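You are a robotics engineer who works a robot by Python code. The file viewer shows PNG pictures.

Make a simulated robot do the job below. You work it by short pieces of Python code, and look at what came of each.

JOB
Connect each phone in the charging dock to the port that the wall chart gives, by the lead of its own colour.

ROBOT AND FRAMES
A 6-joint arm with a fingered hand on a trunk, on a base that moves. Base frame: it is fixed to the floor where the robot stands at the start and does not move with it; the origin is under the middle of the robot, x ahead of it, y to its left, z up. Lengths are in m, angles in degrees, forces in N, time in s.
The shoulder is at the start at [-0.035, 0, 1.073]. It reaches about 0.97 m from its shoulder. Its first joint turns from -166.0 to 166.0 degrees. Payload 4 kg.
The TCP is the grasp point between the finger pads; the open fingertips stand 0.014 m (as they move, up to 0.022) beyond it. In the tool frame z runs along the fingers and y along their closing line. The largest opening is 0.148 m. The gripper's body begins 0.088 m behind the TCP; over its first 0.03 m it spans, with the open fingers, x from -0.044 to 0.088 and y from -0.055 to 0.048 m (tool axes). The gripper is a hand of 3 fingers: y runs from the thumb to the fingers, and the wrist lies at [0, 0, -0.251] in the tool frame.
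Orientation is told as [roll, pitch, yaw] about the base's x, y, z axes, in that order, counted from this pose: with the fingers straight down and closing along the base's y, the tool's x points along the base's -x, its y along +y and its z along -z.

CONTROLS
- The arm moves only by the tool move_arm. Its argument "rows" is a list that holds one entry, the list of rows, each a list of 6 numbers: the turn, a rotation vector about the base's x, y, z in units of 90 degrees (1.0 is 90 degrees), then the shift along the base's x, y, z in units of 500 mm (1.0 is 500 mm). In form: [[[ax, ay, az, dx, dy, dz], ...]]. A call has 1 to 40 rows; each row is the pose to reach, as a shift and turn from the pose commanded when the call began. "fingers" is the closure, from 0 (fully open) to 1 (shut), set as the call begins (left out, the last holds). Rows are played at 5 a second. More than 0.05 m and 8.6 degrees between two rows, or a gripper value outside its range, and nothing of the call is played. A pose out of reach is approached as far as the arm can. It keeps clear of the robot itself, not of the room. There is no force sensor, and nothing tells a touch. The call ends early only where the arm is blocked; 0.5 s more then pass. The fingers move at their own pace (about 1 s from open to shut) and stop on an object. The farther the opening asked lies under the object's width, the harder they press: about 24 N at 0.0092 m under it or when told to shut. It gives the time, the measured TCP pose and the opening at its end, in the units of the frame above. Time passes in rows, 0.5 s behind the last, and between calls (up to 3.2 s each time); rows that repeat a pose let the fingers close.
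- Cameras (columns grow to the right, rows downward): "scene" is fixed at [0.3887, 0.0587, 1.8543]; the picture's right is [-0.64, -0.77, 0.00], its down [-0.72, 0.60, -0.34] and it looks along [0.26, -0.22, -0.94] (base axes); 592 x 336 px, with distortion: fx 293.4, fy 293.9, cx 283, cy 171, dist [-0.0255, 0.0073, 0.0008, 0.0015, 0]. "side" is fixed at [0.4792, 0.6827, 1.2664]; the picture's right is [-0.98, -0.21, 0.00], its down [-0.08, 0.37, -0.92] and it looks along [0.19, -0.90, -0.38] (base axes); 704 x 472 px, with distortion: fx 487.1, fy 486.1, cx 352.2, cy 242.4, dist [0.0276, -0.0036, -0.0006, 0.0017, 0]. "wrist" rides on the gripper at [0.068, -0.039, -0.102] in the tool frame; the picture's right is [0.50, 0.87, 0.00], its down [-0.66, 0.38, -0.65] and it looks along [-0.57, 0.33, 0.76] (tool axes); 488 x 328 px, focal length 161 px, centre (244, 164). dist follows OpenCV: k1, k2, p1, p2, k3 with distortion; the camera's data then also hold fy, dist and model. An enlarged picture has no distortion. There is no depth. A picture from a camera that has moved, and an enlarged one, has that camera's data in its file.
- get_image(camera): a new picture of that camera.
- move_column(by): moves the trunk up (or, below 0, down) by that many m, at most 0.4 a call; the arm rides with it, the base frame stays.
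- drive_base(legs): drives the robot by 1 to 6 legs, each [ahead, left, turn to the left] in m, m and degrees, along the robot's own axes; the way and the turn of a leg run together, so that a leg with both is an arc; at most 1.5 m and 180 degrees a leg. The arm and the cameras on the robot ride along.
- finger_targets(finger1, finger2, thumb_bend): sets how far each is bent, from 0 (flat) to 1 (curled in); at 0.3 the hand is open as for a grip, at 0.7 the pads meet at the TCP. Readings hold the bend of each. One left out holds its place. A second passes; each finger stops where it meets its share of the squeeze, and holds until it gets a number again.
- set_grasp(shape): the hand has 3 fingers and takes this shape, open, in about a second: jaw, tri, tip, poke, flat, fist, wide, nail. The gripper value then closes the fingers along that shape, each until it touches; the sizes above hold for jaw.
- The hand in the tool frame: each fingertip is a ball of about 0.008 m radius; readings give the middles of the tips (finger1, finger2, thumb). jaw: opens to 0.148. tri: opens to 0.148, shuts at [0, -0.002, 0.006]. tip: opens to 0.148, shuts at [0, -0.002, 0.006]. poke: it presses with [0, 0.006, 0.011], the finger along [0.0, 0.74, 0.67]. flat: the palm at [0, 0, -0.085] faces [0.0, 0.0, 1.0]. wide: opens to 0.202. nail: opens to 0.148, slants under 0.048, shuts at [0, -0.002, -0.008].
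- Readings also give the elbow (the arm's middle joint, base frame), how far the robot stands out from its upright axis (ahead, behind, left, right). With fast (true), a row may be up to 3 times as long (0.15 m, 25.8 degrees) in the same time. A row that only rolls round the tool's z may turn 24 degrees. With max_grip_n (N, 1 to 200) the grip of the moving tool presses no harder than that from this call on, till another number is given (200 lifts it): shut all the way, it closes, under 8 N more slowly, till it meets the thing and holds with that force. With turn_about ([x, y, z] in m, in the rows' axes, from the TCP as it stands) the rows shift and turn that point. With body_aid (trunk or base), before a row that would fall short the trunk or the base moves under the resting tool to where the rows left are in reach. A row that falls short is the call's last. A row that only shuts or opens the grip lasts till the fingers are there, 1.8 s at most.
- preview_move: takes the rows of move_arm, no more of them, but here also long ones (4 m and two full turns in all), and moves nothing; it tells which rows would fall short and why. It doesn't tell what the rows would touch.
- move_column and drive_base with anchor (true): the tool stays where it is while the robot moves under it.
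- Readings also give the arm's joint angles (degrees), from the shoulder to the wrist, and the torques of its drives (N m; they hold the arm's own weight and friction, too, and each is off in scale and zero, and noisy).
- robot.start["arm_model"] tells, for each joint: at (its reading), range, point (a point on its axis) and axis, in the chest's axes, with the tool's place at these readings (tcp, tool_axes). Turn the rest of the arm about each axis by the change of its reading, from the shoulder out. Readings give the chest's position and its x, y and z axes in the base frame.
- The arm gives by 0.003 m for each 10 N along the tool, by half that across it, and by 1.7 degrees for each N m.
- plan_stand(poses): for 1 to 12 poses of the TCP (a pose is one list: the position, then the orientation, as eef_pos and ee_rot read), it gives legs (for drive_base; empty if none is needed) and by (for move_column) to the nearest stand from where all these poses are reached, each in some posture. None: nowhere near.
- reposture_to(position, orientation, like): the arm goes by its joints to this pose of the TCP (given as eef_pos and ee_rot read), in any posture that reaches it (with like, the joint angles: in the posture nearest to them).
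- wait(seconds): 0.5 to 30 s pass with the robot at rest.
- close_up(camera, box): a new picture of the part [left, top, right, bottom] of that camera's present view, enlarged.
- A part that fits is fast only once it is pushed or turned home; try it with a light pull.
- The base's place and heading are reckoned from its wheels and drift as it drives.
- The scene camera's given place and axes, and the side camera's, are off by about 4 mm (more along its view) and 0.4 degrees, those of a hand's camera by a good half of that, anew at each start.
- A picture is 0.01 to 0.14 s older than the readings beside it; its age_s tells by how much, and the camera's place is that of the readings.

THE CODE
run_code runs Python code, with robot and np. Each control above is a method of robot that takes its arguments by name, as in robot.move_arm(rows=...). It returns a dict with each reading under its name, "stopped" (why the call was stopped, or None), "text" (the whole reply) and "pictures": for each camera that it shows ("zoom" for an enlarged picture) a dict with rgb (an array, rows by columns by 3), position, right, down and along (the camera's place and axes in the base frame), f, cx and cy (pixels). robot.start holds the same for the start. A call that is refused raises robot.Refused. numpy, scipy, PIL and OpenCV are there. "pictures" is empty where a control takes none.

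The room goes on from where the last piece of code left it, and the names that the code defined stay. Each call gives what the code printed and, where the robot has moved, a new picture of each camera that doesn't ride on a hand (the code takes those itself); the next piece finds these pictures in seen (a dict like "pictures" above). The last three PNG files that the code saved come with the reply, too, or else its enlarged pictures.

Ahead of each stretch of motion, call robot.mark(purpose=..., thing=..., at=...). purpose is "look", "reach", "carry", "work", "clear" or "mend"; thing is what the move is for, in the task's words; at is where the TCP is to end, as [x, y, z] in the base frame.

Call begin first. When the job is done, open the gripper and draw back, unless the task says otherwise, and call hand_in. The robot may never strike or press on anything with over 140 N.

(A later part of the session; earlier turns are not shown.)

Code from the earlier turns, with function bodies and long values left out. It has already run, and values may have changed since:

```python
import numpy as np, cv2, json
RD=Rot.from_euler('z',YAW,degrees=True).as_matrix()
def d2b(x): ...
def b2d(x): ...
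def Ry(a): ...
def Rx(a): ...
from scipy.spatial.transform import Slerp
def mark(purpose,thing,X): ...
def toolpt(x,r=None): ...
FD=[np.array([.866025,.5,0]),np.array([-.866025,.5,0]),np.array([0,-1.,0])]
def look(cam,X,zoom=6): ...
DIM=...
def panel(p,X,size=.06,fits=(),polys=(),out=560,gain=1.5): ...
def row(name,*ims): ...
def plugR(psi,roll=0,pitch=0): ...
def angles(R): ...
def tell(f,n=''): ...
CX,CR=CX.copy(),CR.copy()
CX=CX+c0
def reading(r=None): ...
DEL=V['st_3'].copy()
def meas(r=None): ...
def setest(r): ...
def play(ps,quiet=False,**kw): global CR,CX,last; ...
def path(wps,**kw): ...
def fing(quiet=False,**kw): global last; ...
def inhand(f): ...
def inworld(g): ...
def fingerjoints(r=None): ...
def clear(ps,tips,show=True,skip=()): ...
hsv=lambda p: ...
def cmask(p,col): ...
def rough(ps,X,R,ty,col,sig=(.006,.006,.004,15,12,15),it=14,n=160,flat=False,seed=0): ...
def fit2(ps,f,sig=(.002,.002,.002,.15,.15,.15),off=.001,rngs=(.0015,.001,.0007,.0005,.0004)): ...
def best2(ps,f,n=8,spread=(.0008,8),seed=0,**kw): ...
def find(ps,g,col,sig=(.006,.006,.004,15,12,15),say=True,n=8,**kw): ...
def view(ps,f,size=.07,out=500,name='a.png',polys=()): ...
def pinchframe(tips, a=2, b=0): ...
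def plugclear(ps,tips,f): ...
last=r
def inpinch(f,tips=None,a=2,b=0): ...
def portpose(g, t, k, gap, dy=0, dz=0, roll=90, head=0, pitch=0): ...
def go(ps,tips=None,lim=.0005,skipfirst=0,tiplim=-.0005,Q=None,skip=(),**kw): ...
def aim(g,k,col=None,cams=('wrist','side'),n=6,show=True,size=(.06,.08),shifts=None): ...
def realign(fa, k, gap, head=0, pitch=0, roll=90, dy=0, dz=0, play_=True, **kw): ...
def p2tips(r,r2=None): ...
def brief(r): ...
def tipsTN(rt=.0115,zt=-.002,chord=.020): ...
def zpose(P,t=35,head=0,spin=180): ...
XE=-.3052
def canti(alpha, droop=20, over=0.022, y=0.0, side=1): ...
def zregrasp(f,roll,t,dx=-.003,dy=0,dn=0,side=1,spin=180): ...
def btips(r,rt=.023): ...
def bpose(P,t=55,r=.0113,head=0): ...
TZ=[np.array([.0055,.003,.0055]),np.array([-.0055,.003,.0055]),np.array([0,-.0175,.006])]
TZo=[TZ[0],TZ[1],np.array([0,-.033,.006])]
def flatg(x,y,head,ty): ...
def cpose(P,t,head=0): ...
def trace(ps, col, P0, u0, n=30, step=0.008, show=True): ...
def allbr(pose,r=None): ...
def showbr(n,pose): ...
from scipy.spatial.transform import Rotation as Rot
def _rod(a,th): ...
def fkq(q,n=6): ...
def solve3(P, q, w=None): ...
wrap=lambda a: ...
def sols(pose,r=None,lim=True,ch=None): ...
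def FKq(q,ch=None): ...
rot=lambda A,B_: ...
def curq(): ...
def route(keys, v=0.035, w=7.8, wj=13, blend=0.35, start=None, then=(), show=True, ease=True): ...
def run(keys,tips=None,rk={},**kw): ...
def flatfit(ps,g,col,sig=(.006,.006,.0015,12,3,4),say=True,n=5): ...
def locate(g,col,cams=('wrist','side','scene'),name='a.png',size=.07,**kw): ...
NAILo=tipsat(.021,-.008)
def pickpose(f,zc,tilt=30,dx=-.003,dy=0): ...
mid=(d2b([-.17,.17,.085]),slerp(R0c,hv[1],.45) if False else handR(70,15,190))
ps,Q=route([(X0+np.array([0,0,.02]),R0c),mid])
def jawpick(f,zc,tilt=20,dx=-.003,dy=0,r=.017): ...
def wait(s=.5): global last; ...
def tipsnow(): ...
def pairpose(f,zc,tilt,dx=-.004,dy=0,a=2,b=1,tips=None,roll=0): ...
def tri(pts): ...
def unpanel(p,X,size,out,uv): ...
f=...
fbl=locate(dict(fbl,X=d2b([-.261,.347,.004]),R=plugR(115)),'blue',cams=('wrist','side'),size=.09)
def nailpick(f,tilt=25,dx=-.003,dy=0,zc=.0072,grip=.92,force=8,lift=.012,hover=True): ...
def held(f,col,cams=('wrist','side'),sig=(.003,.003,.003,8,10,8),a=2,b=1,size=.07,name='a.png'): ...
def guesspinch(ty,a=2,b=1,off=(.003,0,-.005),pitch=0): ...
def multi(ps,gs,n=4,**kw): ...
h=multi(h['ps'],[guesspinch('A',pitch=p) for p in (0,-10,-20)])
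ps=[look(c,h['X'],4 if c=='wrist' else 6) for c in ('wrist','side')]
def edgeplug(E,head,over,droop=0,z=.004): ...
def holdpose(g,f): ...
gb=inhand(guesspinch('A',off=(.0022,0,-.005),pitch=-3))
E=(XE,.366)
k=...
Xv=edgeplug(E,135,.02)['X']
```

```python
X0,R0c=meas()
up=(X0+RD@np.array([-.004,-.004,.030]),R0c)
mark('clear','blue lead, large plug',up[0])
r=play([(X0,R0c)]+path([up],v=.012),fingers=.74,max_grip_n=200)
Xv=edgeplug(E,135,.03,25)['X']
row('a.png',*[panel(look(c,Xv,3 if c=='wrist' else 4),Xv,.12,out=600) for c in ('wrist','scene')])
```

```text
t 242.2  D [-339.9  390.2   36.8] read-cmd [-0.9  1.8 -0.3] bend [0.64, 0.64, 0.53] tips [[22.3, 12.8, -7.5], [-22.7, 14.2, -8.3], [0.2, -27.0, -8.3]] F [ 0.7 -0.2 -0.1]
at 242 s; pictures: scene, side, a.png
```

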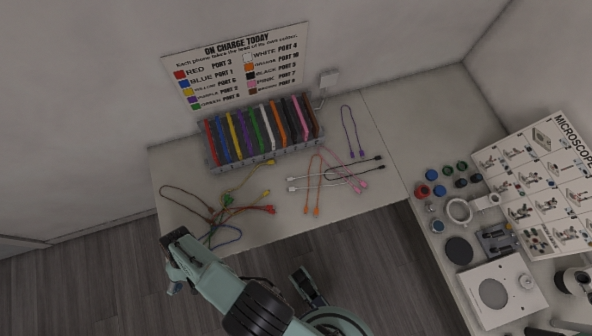

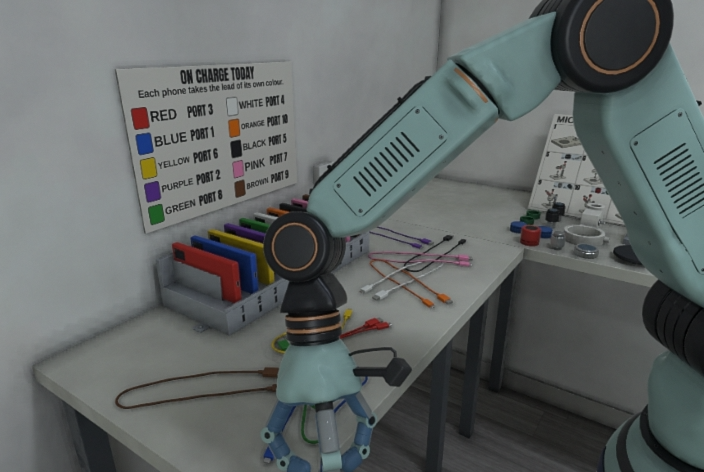

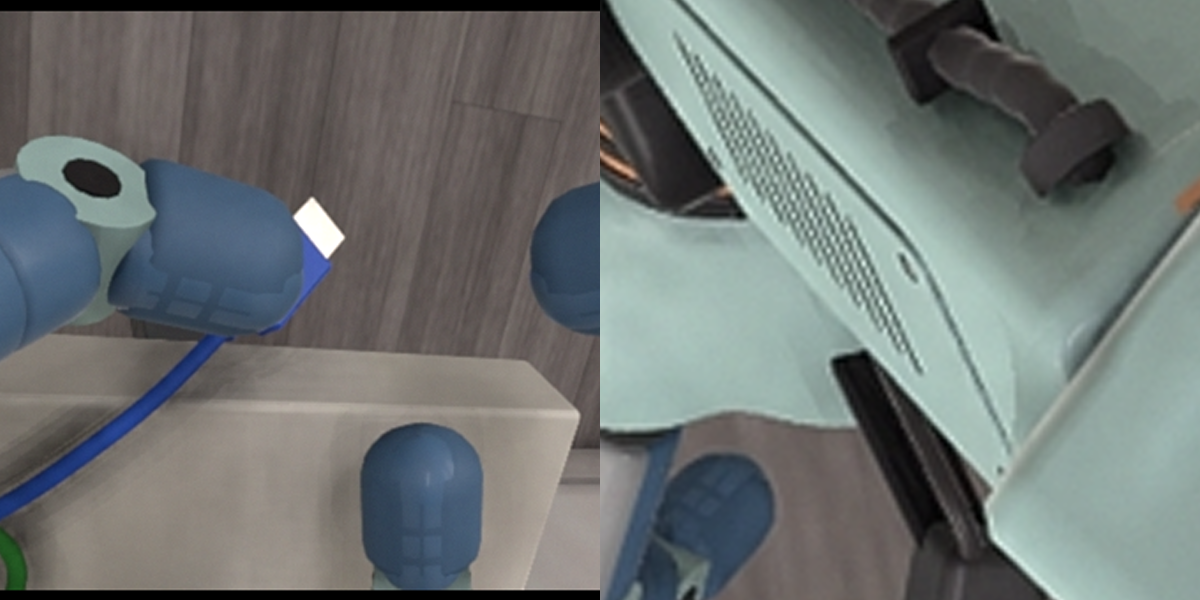

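```python
fp=edgeplug(E,135,.034,30)
def prepose(P,back=.05,out=(0,0,0)): return P[0]-P[1][:,2]*back+RD@np.array(out),P[1]
G=zregrasp(fp,82,36,dx=-.005,dn=.003);pre=prepose(G,.052,(-.012,0,0))
clear([G],TZo);clear([pre],TZo)
X0,R0c=meas()
q_a,q_b=curq(),min(sols(pre),key=lambda q:q[4])
qm=q_a+(q_b-q_a)*.55
mid=(d2b([-.365,.345,.035]),FKq(qm)[1])
ps,Q=route([mid,pre],then=[G,zpose([-.025,.189,.018],38)])
clear(ps,TZo);print(plugclear(ps,TZo,fp));print([(b2d(p[0])*1e3).round().tolist() for p in ps[::3]])
print([(b2d(p[0]-p[1][:,2]*.251)*1e3).round().tolist() for p in ps[::3]])
```

```text
table:4.7 f3L1@0 | table:4.4 f3L2@0
table:28.0 f3L1@0 | table:28.5 f3L2@0
Traceback (most recent call last):
  File "code214", line 6, in <module>
    q_a,q_b=curq(),min(sols(pre),key=lambda q:q[4])
                   ~~~^^^^^^^^^^^^^^^^^^^^^^^^^^^^^
ValueError: min() iterable argument is empty
at 242 s; pictures: none, as the robot has not moved
```

```python
for n,P in (('G',G),('pre',pre),('pre30',prepose(G,.03,(-.005,0,0)))): print(n,[q.round().tolist() for q in sols(P,lim=False)],(b2d(P[0])*1e3).round(),(b2d(P[0]-P[1][:,2]*.251)*1e3).round())
print(b2d(np.array(last['chest position'])),last['stands out'],last['robot x, y, heading'])
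```

```text
G [[-3.0, 22.0, 144.0, 130.0, 65.0, 160.0], [-3.0, 22.0, 144.0, -50.0, -65.0, -20.0]] [-327.  383.    1.] [-389.  160.   99.]
pre [[4.0, 17.0, 151.0, 124.0, 68.0, 159.0], [4.0, 17.0, 151.0, -56.0, -68.0, -21.0]] [-352.  337.   21.] [-414.  114.  119.]
pre30 [[1.0, 19.0, 148.0, 126.0, 67.0, 159.0], [1.0, 19.0, 148.0, -54.0, -67.0, -21.0]] [-340.  356.   12.] [-401.  134.  110.]
[-0.6815  0.0253  0.1634] [0.483, 0.318, 0.362, 0.26] [0.1878, 0.0985, -0.5]
at 242 s; pictures: none, as the robot has not moved
```

```python
def drive(dx,dy,turn=0,anchor=False):
    # dx,dy in the dock's axes
    global last,CX,CR
    h=np.radians(last['robot x, y, heading'][2]);v=RD@np.array([dx,dy,0]);a=v[0]*np.cos(h)+v[1]*np.sin(h);l=-v[0]*np.sin(h)+v[1]*np.cos(h)
    r=robot.drive_base(legs=[[float(a),float(l),float(turn)]],anchor=anchor);last=r;CX,CR=reading(r);setest(r);print(r['stopped'],r['robot x, y, heading'],'shoulder D',b2d(np.array(r['chest position'])).round(3));return r
Xv=fp['X'];pw0=look('wrist',Xv,4)
mark('reach','blue lead, large plug',pre[0])
r=drive(-.10,0)
r=fing(finger1=.70,finger2=.70,thumb_bend=.56)
ps=[look(c,Xv,5 if c=='wrist' else 6) for c in ('wrist','scene')]+[pw0]
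row('a.png',*[panel(p,Xv,.12,out=500) for p in ps])
```

```text
None [0.1006, 0.1323, -0.3] shoulder D [-0.779  0.025  0.163]
t 244.9  D [-435.6  388.8   37. ] read-cmd [-0.2  0.1 -0.2] bend [0.73, 0.73, 0.57] tips [[6.1, 1.7, -0.7], [-6.7, 2.6, -1.3], [-0.2, -22.9, -3.6]] F [ 0.7 -0.3 -0.1]
at 245 s; pictures: scene, side, a.png
```

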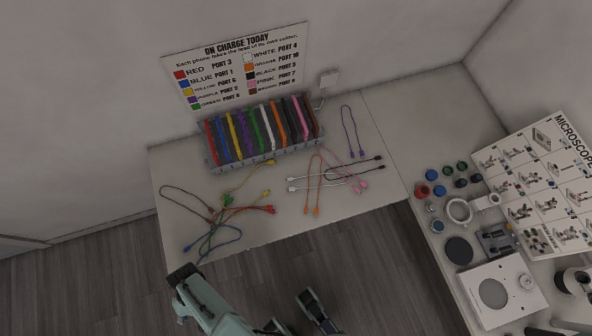

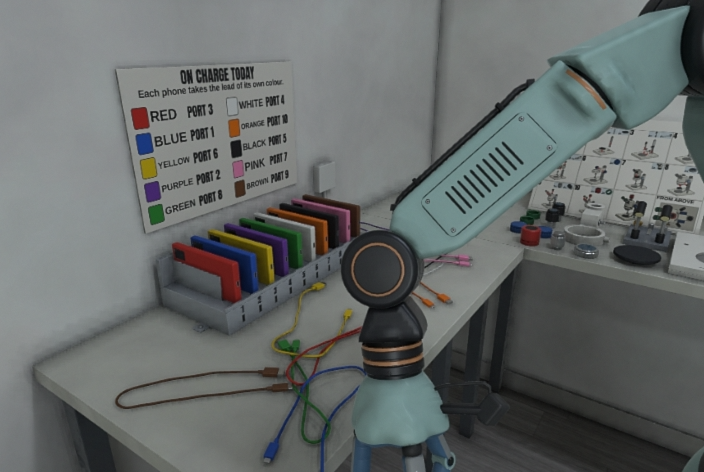

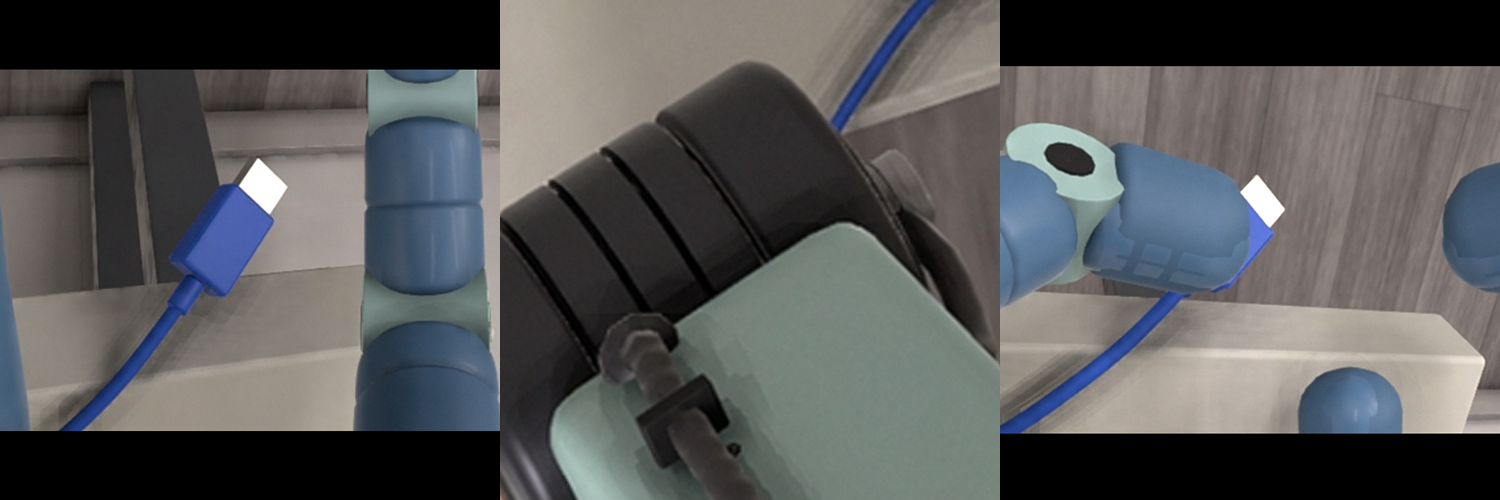

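```python
ps=[ps[0],pw0]
g=edgeplug(E,138,.036,45)
f=find(ps,g,'blue',(.008,.008,.008,15,15,20),off=.002);view(ps,f,.08,out=560)
fh=f
```

```text
Traceback (most recent call last):
  File "code217", line 3, in <module>
    f=find(ps,g,'blue',(.008,.008,.008,15,15,20),off=.002);view(ps,f,.08,out=560)
  File "code104", line 42, in find
    c=rough(ps,g['X'],g['R'],g['ty'],col,sig);f=best2(ps,c,n=n,**kw)
                                                ~~~~~^^^^^^^^^^^^^^^
  File "code104", line 36, in best2
    fs.sort(key=lambda h:-h['inl']);b=fs[0]
                                      ~~^^^
IndexError: list index out of range
at 245 s; pictures: none, as the robot has not moved
```

```python
c=rough(ps,g['X'],g['R'],'A','blue',(.008,.008,.008,15,15,20));tell(c)
view(ps,c,.08,out=560)
```

```text
 pos mm [-319.7  377.   -24.6] head,pitch,roll [119.1 -65.7  33.9] sd [0. 0. 0. 0. 0. 0.] inl 0.00/-131
at 245 s; pictures: a.png
```

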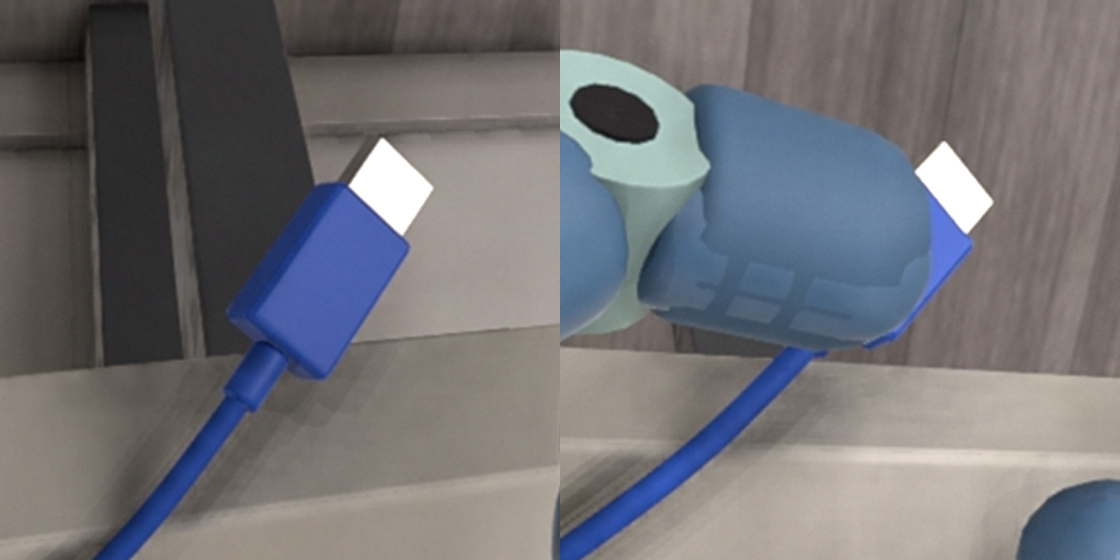

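```python
for p,pts in ((ps[0],[(320,280),(270,270),(190,450)]),(ps[1],[(935,230),(800,200),(780,300),(700,460)])):
    H_=hsv(p)
    for u,v in pts:
        q=unpanel(p,c['X'],.08,560,(u%560,v)).round().astype(int);print([round(float(a[q[1],q[0]]),2) for a in H_])
```

```text
[228.0, 0.57, 116.0]
[224.0, 0.68, 69.0]
[222.0, 0.76, 66.0]
[226.0, 0.57, 146.0]
[212.0, 0.35, 106.0]
[210.0, 0.42, 78.0]
[224.0, 0.71, 110.0]
at 245 s; pictures: none, as the robot has not moved
```

```python
def _occ0(p,P3,rad=.0108):
    r=p['r'];o=p['position'];C=[];RAD=[]
    for J in fingerjoints(r):
        for a,b in zip(J[:-1],J[1:]):
            for s in np.linspace(0,1,7): C.append(a+(b-a)*s*(0.93 if b is J[-1] else 1));RAD.append(rad)
    for z in (-.132,-.16,-.2,-.25): C.append([0,0,z]);RAD.append(.048)
    for i in range(3): C.append(FD[i]*.03+[0,0,-.102]);RAD.append(.019)
    C=toolpt(np.array(C),r);D=P3-o;L=np.linalg.norm(D,axis=1);D/=L[:,None]
    s=D@(C-o).T;d2=((C-o)**2).sum(1)[None]-s*s
    return ((d2<np.array(RAD)[None]**2)&(s<L[:,None]+.002)&(s>0)).any(1)
_cmask0=cmask
def cmask(p,col):
    if col=='blue':
        h,s,v=hsv(p);return (h>218)&(h<244)&(s>.47)
    return _cmask0(p,col)
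f=find(ps,g,'blue',(.008,.008,.008,15,15,20),off=.002);view(ps,f,.08,out=560)
fh=f
```

```text
fit pos mm [-322.2  382.   -21.5] head,pitch,roll [126.3 -40.6 -16. ] sd [0.26 0.39 0.78 1.65 1.24 0.62] inl 0.77/142
   offsets [[-2.6, 0.5, -0.6]] rough [-323.3  381.3  -20.3] [129. -38. -36.]
at 245 s; pictures: a.png
```

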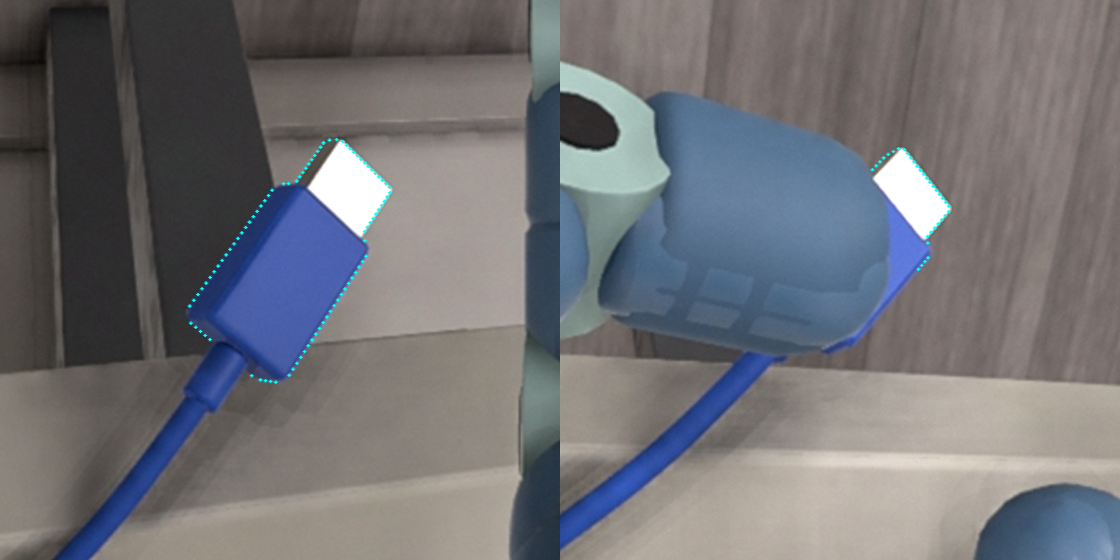

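```python
def mincl(P,tips):
    a=clear([P],tips,show=False);k=min(('table','tabletip'),key=lambda k:a[k][0]);return a[k][0],a[k][1]
for t in (15,22,29,36,43):
    print(t,' | '.join(f"r{ro} {mincl(zregrasp(fh,ro,t,dx=-.005,dn=.001),TZo)[0]*1e3:4.0f} {mincl(zregrasp(fh,ro,t,dx=-.005,dn=.001),TZo)[1]:5s}" for ro in (90,80,70,60,50)))
print((RD.T@fh['R']).round(2))
```

```text
15 r90    0 f3L2  | r80    2 f3L2  | r70    3 f3L2  | r60    4 nail2 | r50    3 f2L2 
22 r90    0 f3L2  | r80    2 f3L2  | r70    3 f3L2  | r60    4 f2L2  | r50    2 f2L2 
29 r90    0 f3L2  | r80    2 f3L2  | r70    3 f3L2  | r60    2 f2L2  | r50    0 f2L2 
36 r90   -1 f3L0  | r80    2 f3L2  | r70    3 f2L2  | r60    1 f2L2  | r50   -2 f2L2 
43 r90   -7 f3L0  | r80   -3 f3L0  | r70    2 f2L2  | r60   -1 f2L2  | r50   -3 f2L2 
[[-0.45 -0.67 -0.59]
 [ 0.61 -0.71  0.34]
 [-0.65 -0.21  0.73]]
at 245 s; pictures: none, as the robot has not moved
```

```python
TZo=[TZ[0],TZ[1],np.array([0,-.028,.006])]
G=zregrasp(fh,76,36,dx=-.0045,dn=.0035);print(mincl(G,TZo),plugclear([G],TZo,fh))
pre=prepose(G,.036,(-.004,0,0));print(mincl(pre,TZo))
pwA=ps[0]
q_a,q_b=curq(),min(sols(pre),key=lambda q:q[4]);print(q_a,q_b)
mid=(d2b([-.385,.345,.018]),FKq(q_a+(q_b-q_a)*.8)[1])
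ps,Q=route([mid,pre],then=[G,zpose([-.025,.189,.018],38)])
print(plugclear(ps,TZo,fh));print([(b2d(p[0]-p[1][:,2]*.251)*1e3).round().tolist() for p in ps[::3]])
mark('reach','blue lead, large plug',G[0])
go(ps,tips=TZo,Q=Q)
r=fing(thumb_bend=.59)
pB=look('wrist',fh['X'],4);pS=look('scene',fh['X'],6)
f=best2([pB,pwA,pS],fh,n=8,spread=(.0015,5));tell(f);print((f['O']@RD*1e3).round(1));view([pB,pwA,pS],f,.08,out=500)
```

```text
(np.float64(0.0012281817978231305), 'f3L2') (np.float64(0.0007), 'f2L2', 0)
(np.float64(0.01581575411628034), 'f3L1')
[-15.399   14.8132 106.0246  24.2449  53.9266 -53.7285] [  4.5453  24.4036 137.3805 -50.6864 -65.7278 -29.9087]
Traceback (most recent call last):
  File "code222", line 7, in <module>
    ps,Q=route([mid,pre],then=[G,zpose([-.025,.189,.018],38)])
         ~~~~~^^^^^^^^^^^^^^^^^^^^^^^^^^^^^^^^^^^^^^^^^^^^^^^^
  File "code194", line 43, in route
    if not c: raise RuntimeError(f'key {i} out of reach {[b.round().tolist() for b in sols((list(keys)+list(then))[i],lim=False)]}')
              ^^^^^^^^^^^^^^^^^^^^^^^^^^^^^^^^^^^^^^^^^^^^^^^^^^^^^^^^^^^^^^^^^^^^^^^^^^^^^^^^^^^^^^^^^^^^^^^^^^^^^^^^^^^^^^^^^^^^^^
RuntimeError: key 0 out of reach [[-11.0, 8.0, 146.0, 161.0, 40.0, 138.0], [-11.0, 8.0, 146.0, -19.0, -40.0, -42.0]]
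at 245 s; pictures: none, as the robot has not moved
```

```python
pre0=prepose(G,.045,(-.016,0,0))
ps,Q=route([pre0,pre],then=[G,zpose([-.025,.189,.018],38)])
print(Q.min(0).round(),Q.max(0).round())
print(plugclear(ps,TZo,fh));print([(b2d(p[0]-p[1][:,2]*.251)*1e3).round().tolist() for p in ps[::3]]);clear(ps,TZo)
```

```text
rows 17 keys [[24, 54, -54], [-51, -67, -31], [-51, -66, -30]] later [[-47, -64, -29], [-25, 17, 126]]
[-22.   3. 107. -51. -66. -53.] [  5.  24. 143.  23.  52. -30.]
(np.float64(0.0165), 'nail2', 16)
[[-371.0, 322.0, 270.0], [-439.0, 311.0, 272.0], [-486.0, 273.0, 242.0], [-497.0, 223.0, 200.0], [-481.0, 169.0, 150.0], [-446.0, 131.0, 97.0]]
table:15.8 f3L1@16 | table:16.3 f3L2@16
at 245 s; pictures: none, as the robot has not moved
```

```python
mark('reach','blue lead, large plug',G[0])
go(ps,tips=TZo,Q=Q)
r=fing(thumb_bend=.59)
pB=look('wrist',fh['X'],4);pS=look('scene',fh['X'],6)
f=best2([pB,pwA,pS],fh,n=8,spread=(.0015,5));tell(f);print((f['O']@RD*1e3).round(1));view([pB,pwA,pS],f,.08,out=500)
```

```text
table:15.8 f3L1@16 | table:16.3 f3L2@16
t 248.8  D [-344.9  348.5    4.4] read-cmd [ 0.2  0.6 -0.2] bend [0.69, 0.69, 0.56] tips [[7.6, 4.5, 5.9], [-6.7, 3.3, 6.9], [0.4, -33.8, 6.8]] F [ 6.6 11.  -8.4]
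t 249.6  D [-344.9  348.5    4.4] read-cmd [-0.2  0.7 -0.1] bend [0.69, 0.69, 0.59] tips [[7.6, 4.5, 5.9], [-6.7, 3.3, 6.9], [0.9, -28.7, 7.1]] F [ 6.4 10.1 -7.9]
 pos mm [-322.7  381.8  -21.1] head,pitch,roll [126.  -40.8 -16. ] sd [0.24 0.67 0.06 0.34 0.18 0.22] inl 0.75/248
[[ 0.   0.   0. ]
 [ 0.5  0.2 -0.4]
 [-0.5 -0.5 -0.2]]
at 250 s; pictures: scene, side, a.png
```

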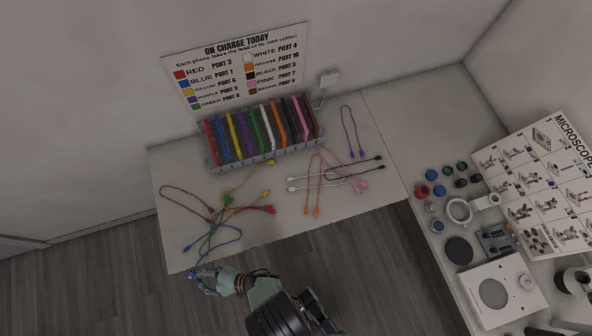

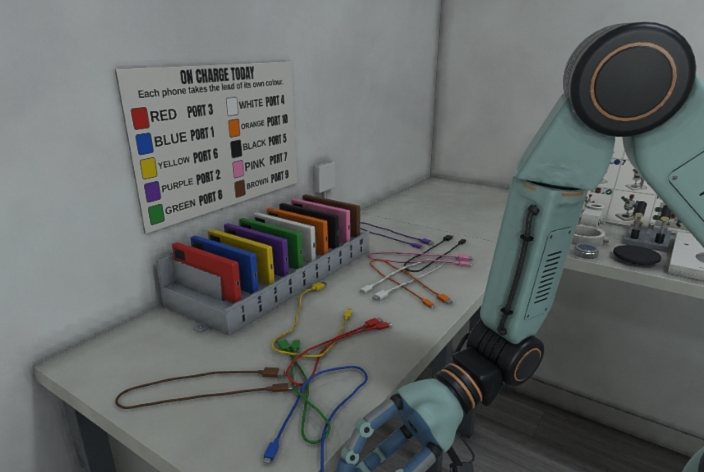

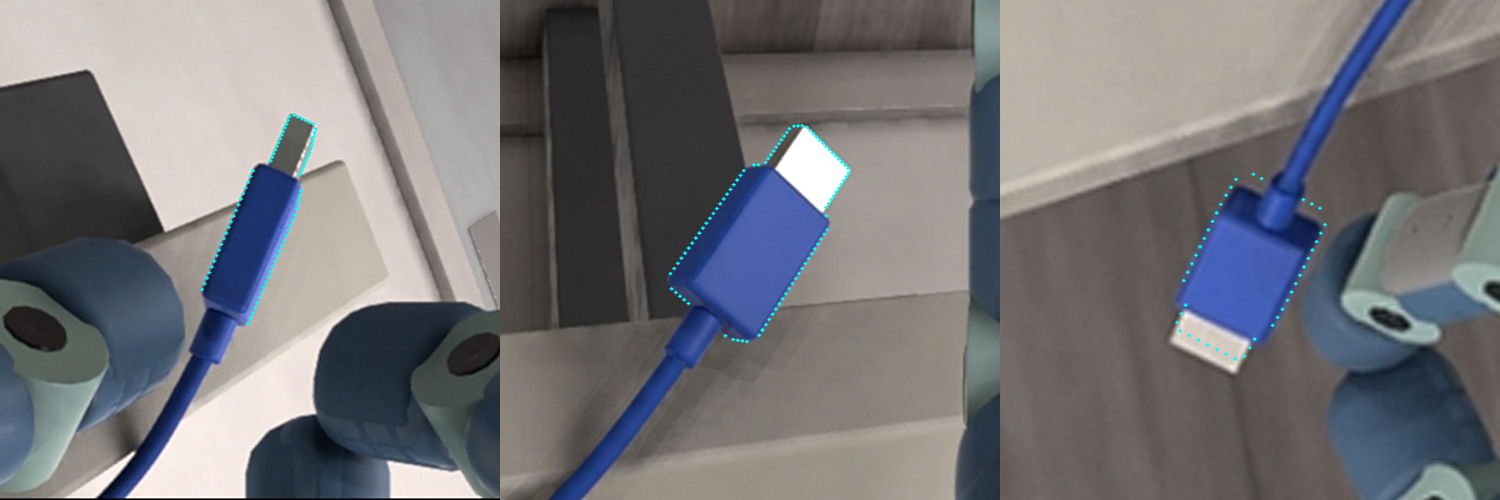

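```python
fh=f
def zframe(tips=None):
    # origin: middle of the finger pair; x from finger 2 to finger 1, y towards the thumb, z towards the wrist
    t=tips or tipsnow();m=(t[0]+t[1])/2;x=t[0]-t[1];x/=np.linalg.norm(x);y=t[2]-m;y-=x*(x@y);y/=np.linalg.norm(y);return m,np.c_[x,y,np.cross(x,y)]
def zgrasp(f,roll,t,dx=-.0065,dy=0,gap=.003,tips=None):
    m,Fz=zframe(tips);R=f['R']@Rx(-roll)@Ry(-t)@Fz.T
    return f['X']+f['R']@np.array([dx,dy,0])-R@Fz[:,1]*(.008+f['d'][2]/2+gap)-R@m,R
G=zgrasp(fh,77,36);print(mincl(G,tipsnow()),rot(G[1],meas()[1]))
k=[prepose(G,.022),G]
ps,Q=route(k,v=.009)
print(plugclear(ps,tipsnow(),fh),[(fh['R'].T@(G[0]+G[1]@t-fh['X'])*1e3).round(1).tolist() for t in tipsnow()]);clear(ps,tipsnow())
```

```text
(np.float64(-0.0031447866600937706), 'f3L1') 6.912167391994915
rows 7 keys [[-51, -66, -30], [-43, -68, -39], [-41, -67, -39]] later []
(np.float64(0.0017), 'f2L2', 6) [[-0.7, 0.8, 15.5], [-12.3, -7.5, 13.6], [-8.4, 2.6, -17.4]]
table:-3.1 f3L1@6 | table:-3.0 f3L2@6
at 250 s; pictures: none, as the robot has not moved
```

```python
c=rough([pS],fh['X'],fh['R'],'A','blue',(.004,.004,.0001,.1,.1,.1));fs_=fit2([pS],c,sig=(.002,.002,.002,.003,.003,.003))
dv=fs_['X']-fh['X'];a_=(fh['X']-pS['position']);a_/=np.linalg.norm(a_);dv=dv-a_*dv[2]/a_[2]
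print('world - hand frame',(dv@RD*1e3).round(1),fs_['inl'])
for gap in (.004,.0055,.007):
  for ro,t in ((77,36),(72,36),(77,32)):
    G=zgrasp(fh,ro,t,gap=gap,dy=.0008);print(gap,ro,t,mincl((G[0]+dv,G[1]),tipsnow()),plugclear([G],tipsnow(),fh))
```

```text
world - hand frame [-2.1  0.8  0. ] 0.8431372549019608
0.004 77 36 (np.float64(-0.0010573047064879344), 'f3L1') (np.float64(0.0027), 'f2L2', 0)
0.004 72 36 (np.float64(0.0009257320294662336), 'f3L1') (np.float64(0.0019), 'f2L2', 0)
0.004 77 32 (np.float64(-0.0005647196638660403), 'nail3') (np.float64(0.0028), 'f2L2', 0)
0.0055 77 36 (np.float64(-0.000971223663111094), 'f3L1') (np.float64(0.003), 'f3L2', 0)
0.0055 72 36 (np.float64(0.0007892564540108449), 'nail3') (np.float64(0.0028), 'f3L2', 0)
0.0055 77 32 (np.float64(-0.00011244866658155495), 'nail3') (np.float64(0.003), 'f3L2', 0)
0.007 77 36 (np.float64(-0.00070194921810488), 'f3L1') (np.float64(0.0016), 'f3L2', 0)
0.007 72 36 (np.float64(0.0013225998316115373), 'nail3') (np.float64(0.0014), 'f3L2', 0)
0.007 77 32 (np.float64(0.000410550208625007), 'f3L1') (np.float64(0.0016), 'f3L2', 0)
at 250 s; pictures: none, as the robot has not moved
```

```python
G=zgrasp(fh,72,36,gap=.005,dy=.0008,dx=-.006)
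ps,Q=route([prepose(G,.022),G],v=.009)
print(plugclear(ps,tipsnow(),fh))
go(ps,Q=Q,lim=-.002,tiplim=-.002);tq0=last['joint torques']
p1=look('wrist',fh['X'],4)
r=fing(thumb_bend=.70)
p2=look('wrist',fh['X'],4);p3=look('scene',fh['X'],6)
row('a.png',*[panel(p,fh['X'],.08,out=520,gain=1.4) for p in (p1,p2,p3)])
```

```text
rows 7 keys [[-51, -66, -30], [-38, -63, -37], [-37, -62, -37]] later []
(np.float64(0.0016), 'f3L2', 4)
table:-0.7 f3L1@6 | table:-0.3 f3L2@6
t 251.3  D [-327.6  379.4   -4.6] read-cmd [ 0.4  0.1 -1.6] bend [0.69, 0.69, 0.59] tips [[7.6, 4.5, 5.9], [-6.7, 3.3, 6.9], [0.9, -28.7, 7.1]] F [ 7.1  9.5 -8.3]
t 252.6  D [-327.6  379.4   -4.6] read-cmd [ 0.2 -0.1 -1.7] bend [0.68, 0.68, 0.7] tips [[6.8, 8.6, 6.3], [-8.3, 9.1, 5.4], [-0.5, -9.3, 7.0]] F [ 0.4 -0.3 -0.3]
at 253 s; pictures: scene, side, a.png
```

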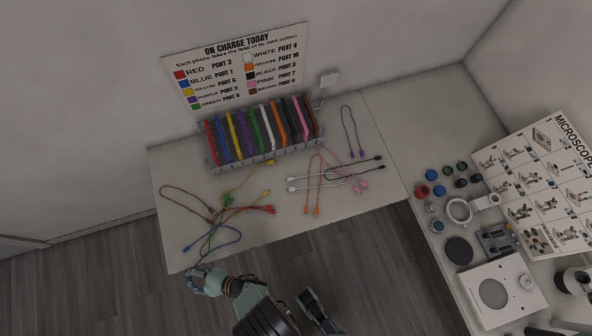

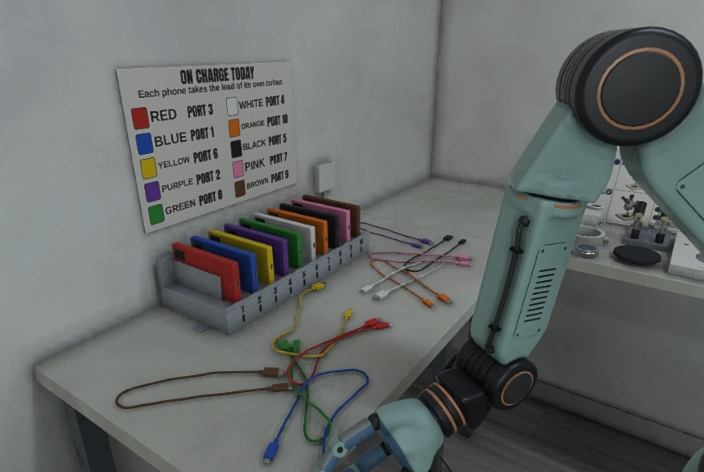

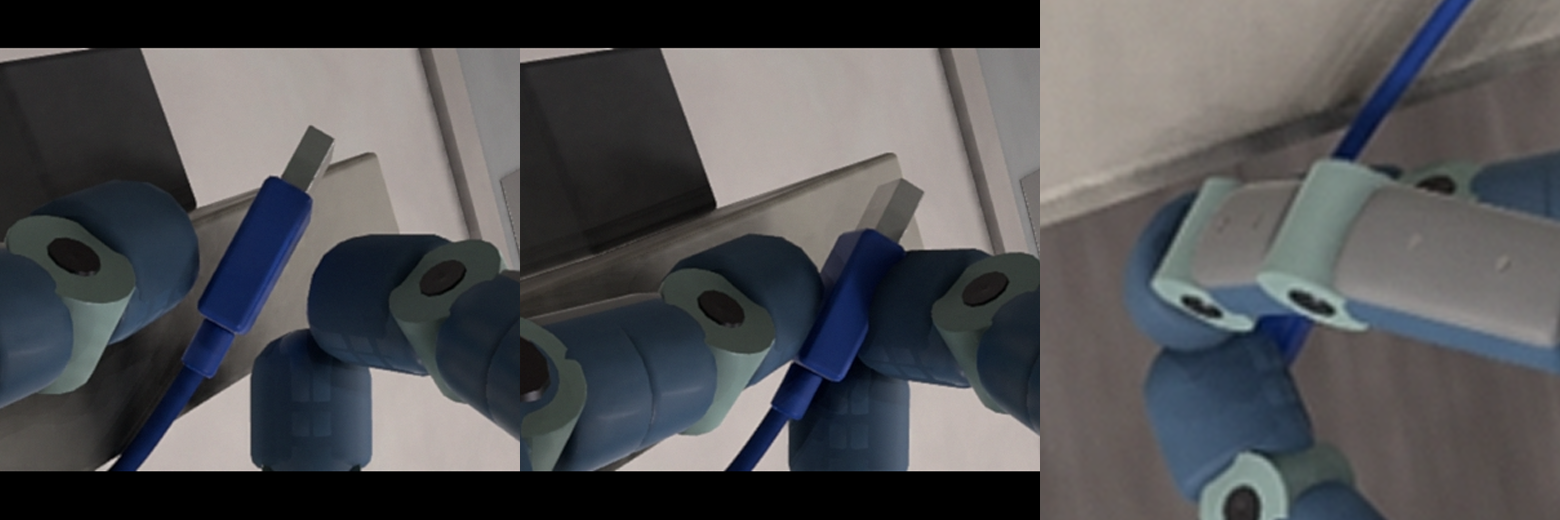

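```python
def guessZ(ty,t=36,dx=-.006,dy=0):
    m,Fz=zframe();tp=tipsnow();X,R=meas();Rp=R@Fz@Ry(-t).T@Rx(-90).T;d=(tp[2]-m)@Fz[:,1]
    return dict(X=X+R@(m+Fz[:,1]*d/2)-Rp@np.array([dx,dy,0]),R=Rp,ty=ty,d=DIM[ty])
def inZ(f):
    g=inhand(f);print('balls f1,f2,th in plug',[(g['R'].T@(t-g['X'])*1e3).round(1).tolist() for t in tipsnow()],'wrist dir',(g['R'].T@[0,0,-1]).round(2))
g=guessZ('A');tell(dict(g,sd=np.zeros(6),inl=0,n=0))
c=rough([p2],g['X'],g['R'],'A','blue',(.002,.002,.002,6,6,8))
h=multi([p2],[g,c],n=6,sig=(.0015,.0015,.0007,.15,.15,.15));tell(h);inZ(h);view([p2],h,.06,out=700)
```

```text
pos mm [-325.6  388.1  -10.7] head,pitch,roll [116.  -44.4 -10.9] sd [0. 0. 0. 0. 0. 0.] inl 0.00/0
 pos mm [-326.7  387.8  -11.3] head,pitch,roll [123.  -42.5  -4.4] sd [0.25 0.94 0.25 0.49 0.33 1.16] inl 0.85/68
balls f1,f2,th in plug [[0.3, 3.6, 9.1], [-12.7, -4.2, 9.9], [-6.3, -0.3, -8.7]] wrist dir [-0.56  0.82  0.06]
at 253 s; pictures: a.png
```

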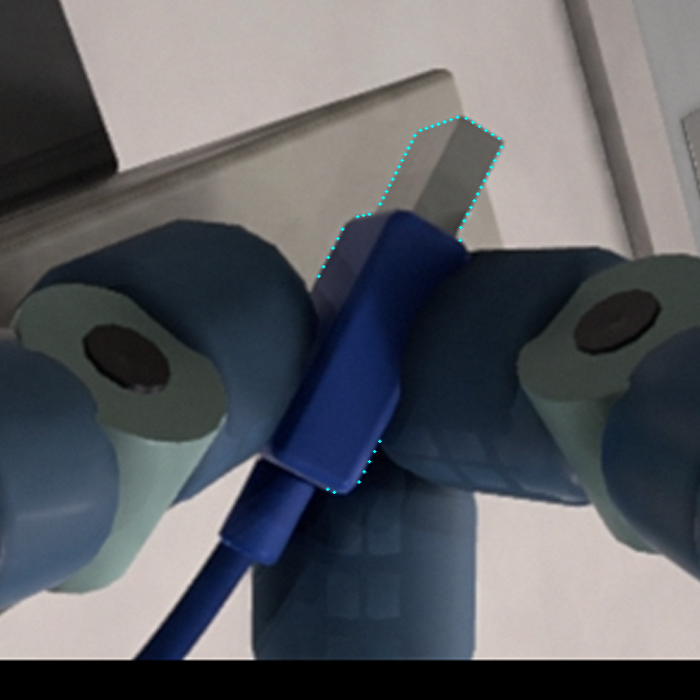

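```python
DEL[:3]+=dv;last['est']=(last['est'][0]+dv,last['est'][1]);h=dict(h,X=h['X']+dv)
gb=inhand(h)
def twist(ps):
    q=Rot.from_matrix([meas()[1]]+[p[1] for p in ps]).as_quat()
    for i in range(1,len(q)): q[i]*=np.sign(q[i]@q[i-1])
    return round(np.degrees(2*np.arccos(np.clip(q[-1]@q[0],-1,1)))),round(sum(np.degrees(2*np.arccos(np.clip(q[i]@q[i-1],-1,1))) for i in range(1,len(q))))
def between(A,B_,u,P=None):
    R=Slerp([0,1],Rot.from_matrix([A[1],B_[1]]))([u]).as_matrix()[0];return (A[0]+(B_[0]-A[0])*u if P is None else d2b(P)),R
A0=meas();Pin=portpose(gb,'A',1,.007);print([q.round() for q in sols(Pin)]);clear([portpose(gb,'A',1,-.009)],tipsnow())
k=[between(A0,Pin,.08,[-.345,.378,.03]),between(A0,Pin,.45,[-.25,.31,.075]),between(A0,Pin,.9,[-.10,.205,.05]),Pin]
ps,Q=route(k);print(twist(ps));clear(ps[1:],tipsnow());print(Q.min(0).round(),Q.max(0).round())
```

```text
[array([  9.,  32.,  82.,  -6.,  20., 107.])]
table:5.0 f2L1@0 | table:4.2 nail3@0 | dock:-5.3 f1L1@0 | dock:-4.8 f1L2@0 | ph1:4.0 f1L1@0 | ph1:4.5 f1L2@0
rows 30 keys [[-36, -62, -37], [-25, -64, -29], [7, -50, 14], [-59, 8, 146], [-6, 20, 107]] later []
(172, 179)
table:5.0 f2L1@28 | table:4.2 nail3@28 | dock:10.7 f1L1@28 | dock:11.2 f1L2@28 | ph1:18.2 f1L1@28 | ph1:18.7 f1L2@28
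[ -9.  12.  82. -54. -63. -36.] [  9.  32. 141.   4.  20. 140.]
at 253 s; pictures: none, as the robot has not moved
```

```python
print([angles(p[1]@gb['R']).round().astype(int).tolist() for p in ps[::3]])
```

```text
[[122, -41, -4], [111, -28, 2], [99, -16, 10], [85, -3, 20], [72, 10, 34], [60, 15, 53], [46, 14, 68], [29, 10, 77], [13, 7, 80], [2, 2, 86]]
at 253 s; pictures: none, as the robot has not moved
```

```python
mark('carry','blue lead, large plug',Pin[0])
go(ps,Q=Q,skipfirst=1);tq0=last['joint torques']
fa=aim(inworld(gb),1);inZ(fa)
```

```text
table:5.0 f2L1@28 | table:4.2 nail3@28 | dock:10.7 f1L1@28 | dock:11.2 f1L2@28 | ph1:18.2 f1L1@28 | ph1:18.7 f1L2@28
t 259.3  D [-36.8 188.1  23.3] read-cmd [0.  1.7 0.6] bend [0.69, 0.69, 0.69] tips [[6.6, 5.9, 6.2], [-6.6, 7.6, 6.6], [0.2, -11.3, 7.1]] F [  6.9   2.8 -11.2]
 pos mm [-28.3 193.1  19.7] head,pitch,roll [ 0.6  0.9 91.2] sd [0.1  0.33 0.12 0.35 0.27 0.57] inl 0.57/102
tip-port [-7.8   4.12  2.01] shifts {'wrist': [-0.5, 2.0, -0.7], 'side': [-0.1, -0.1, -0.0]}
balls f1,f2,th in plug [[0.6, 2.2, 10.2], [-10.1, -5.5, 12.2], [-4.9, -1.7, -6.8]] wrist dir [-0.55  0.83  0.04]
at 259 s; pictures: scene, side, a.png
```

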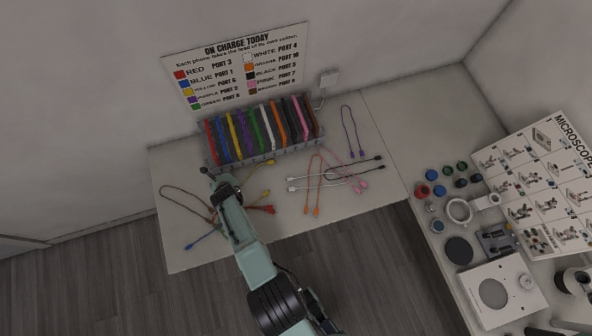

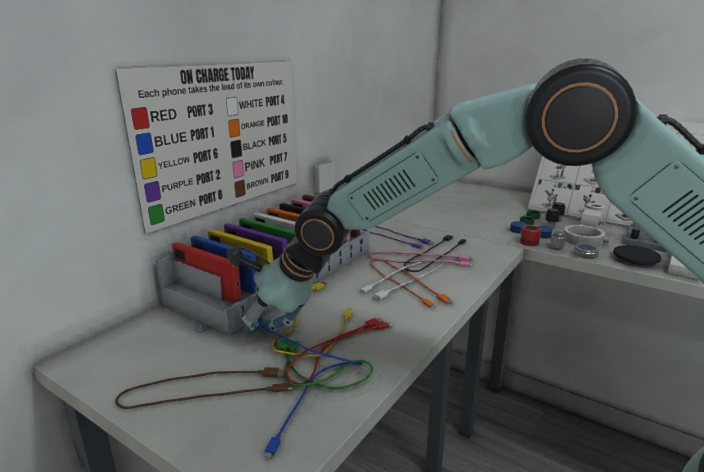

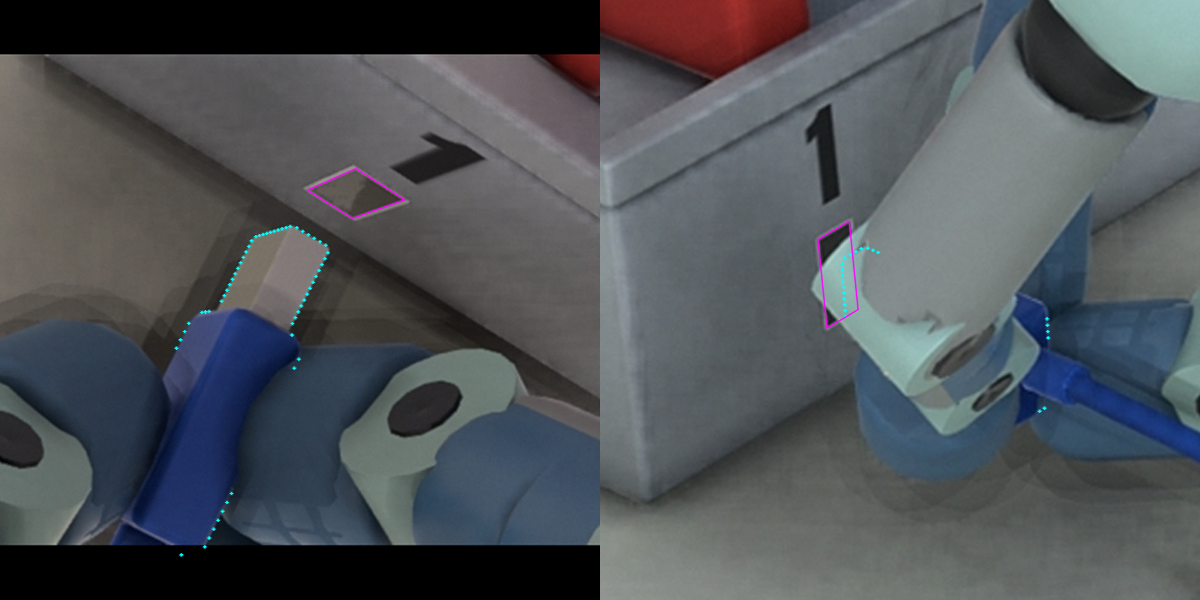

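```python
p=fa['ps'][1];Xr=fa['X']-fa['R'][:,0]*.012
def wire(f):
    L,W,T_,lm,wm,tm=f['d'][:6];out=[]
    for c,h in ((np.zeros(3),np.array([L,W,T_])/2),(np.array([L/2+lm/2,0,0]),np.array([lm,wm,tm])/2)):
        for s in (-1,1): out.append(f['X']+(c+h*np.array([[s,1,1],[s,1,-1],[s,-1,-1],[s,-1,1],[s,1,1]]))@f['R'].T)
        for a in (-1,1):
            for b in (-1,1): out.append(f['X']+(c+h*np.array([[-1,a,b],[1,a,b]]))@f['R'].T)
    out.append(f['X']+np.array([[-L/2,0,0],[-L/2-.012,0,0]])@f['R'].T);return out
row('a.png',panel(p,Xr,.04,[fa],out=650,gain=2.2),panel(p,Xr,.04,[],wire(fa),out=650,gain=2.2))
```

```text
at 259 s; pictures: a.png
```

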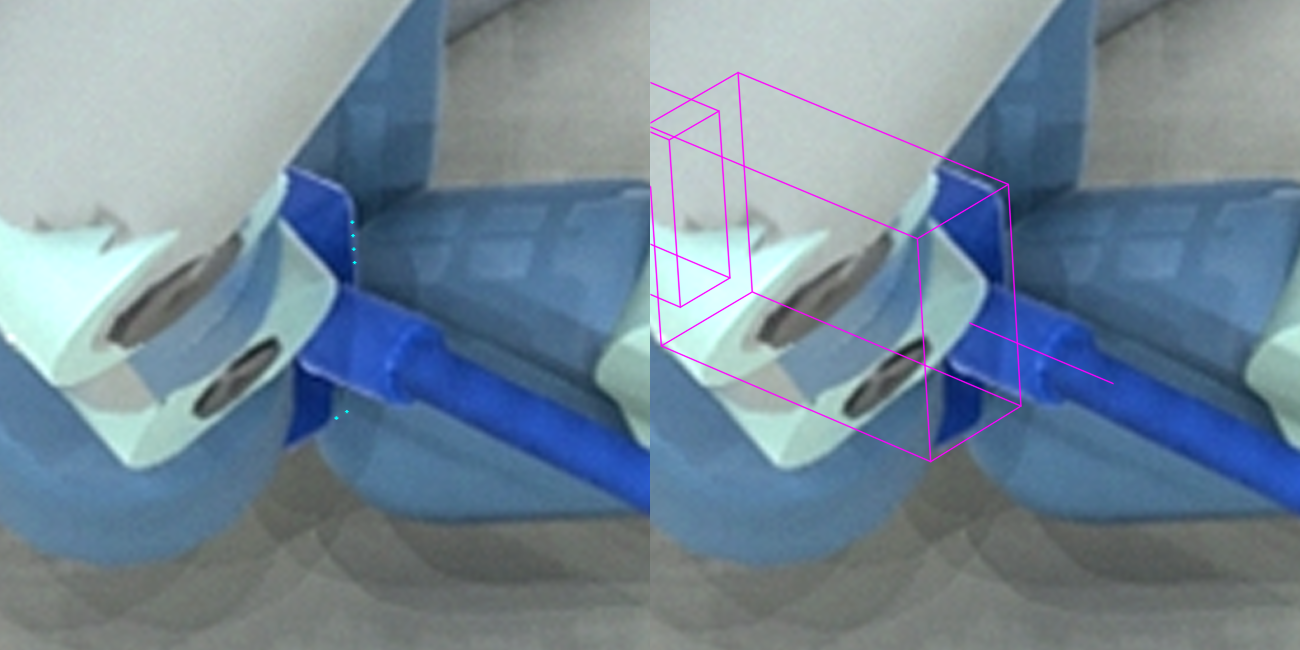

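```python
mark('work','blue lead, large plug',portpose(gb,'A',1,-.009)[0])
g=realign(fa,1,.0025)
fa=aim(g,1,shifts=fa['sh']);inZ(fa)
```

```text
table:4.2 f2L1@0 | table:3.0 nail3@0 | dock:6.3 f1L1@0 | dock:6.8 f1L2@0 | ph1:15.5 f1L1@0 | ph1:16.0 f1L2@0
t 260.0  D [-31.5 184.4  21.8] read-cmd [-0.   1.4  0. ] bend [0.69, 0.69, 0.69] tips [[6.6, 5.9, 6.2], [-6.6, 7.6, 6.6], [0.2, -11.3, 7.1]] F [ 0.9  0.3 -1.2]
 pos mm [-23.6 189.6  17.5] head,pitch,roll [-0.8 -1.9 90.4] sd [0.12 0.31 0.1  0.37 0.31 0.81] inl 0.53/100
tip-port [-3.1   0.12 -1.18] shifts {'wrist': [-1.2, 2.4, -1.0], 'side': [-1.6, -1.6, -0.3]}
balls f1,f2,th in plug [[1.3, 2.8, 10.6], [-9.2, -5.2, 12.8], [-4.4, -1.4, -6.4]] wrist dir [-0.58  0.82  0.04]
at 260 s; pictures: scene, side, a.png
```

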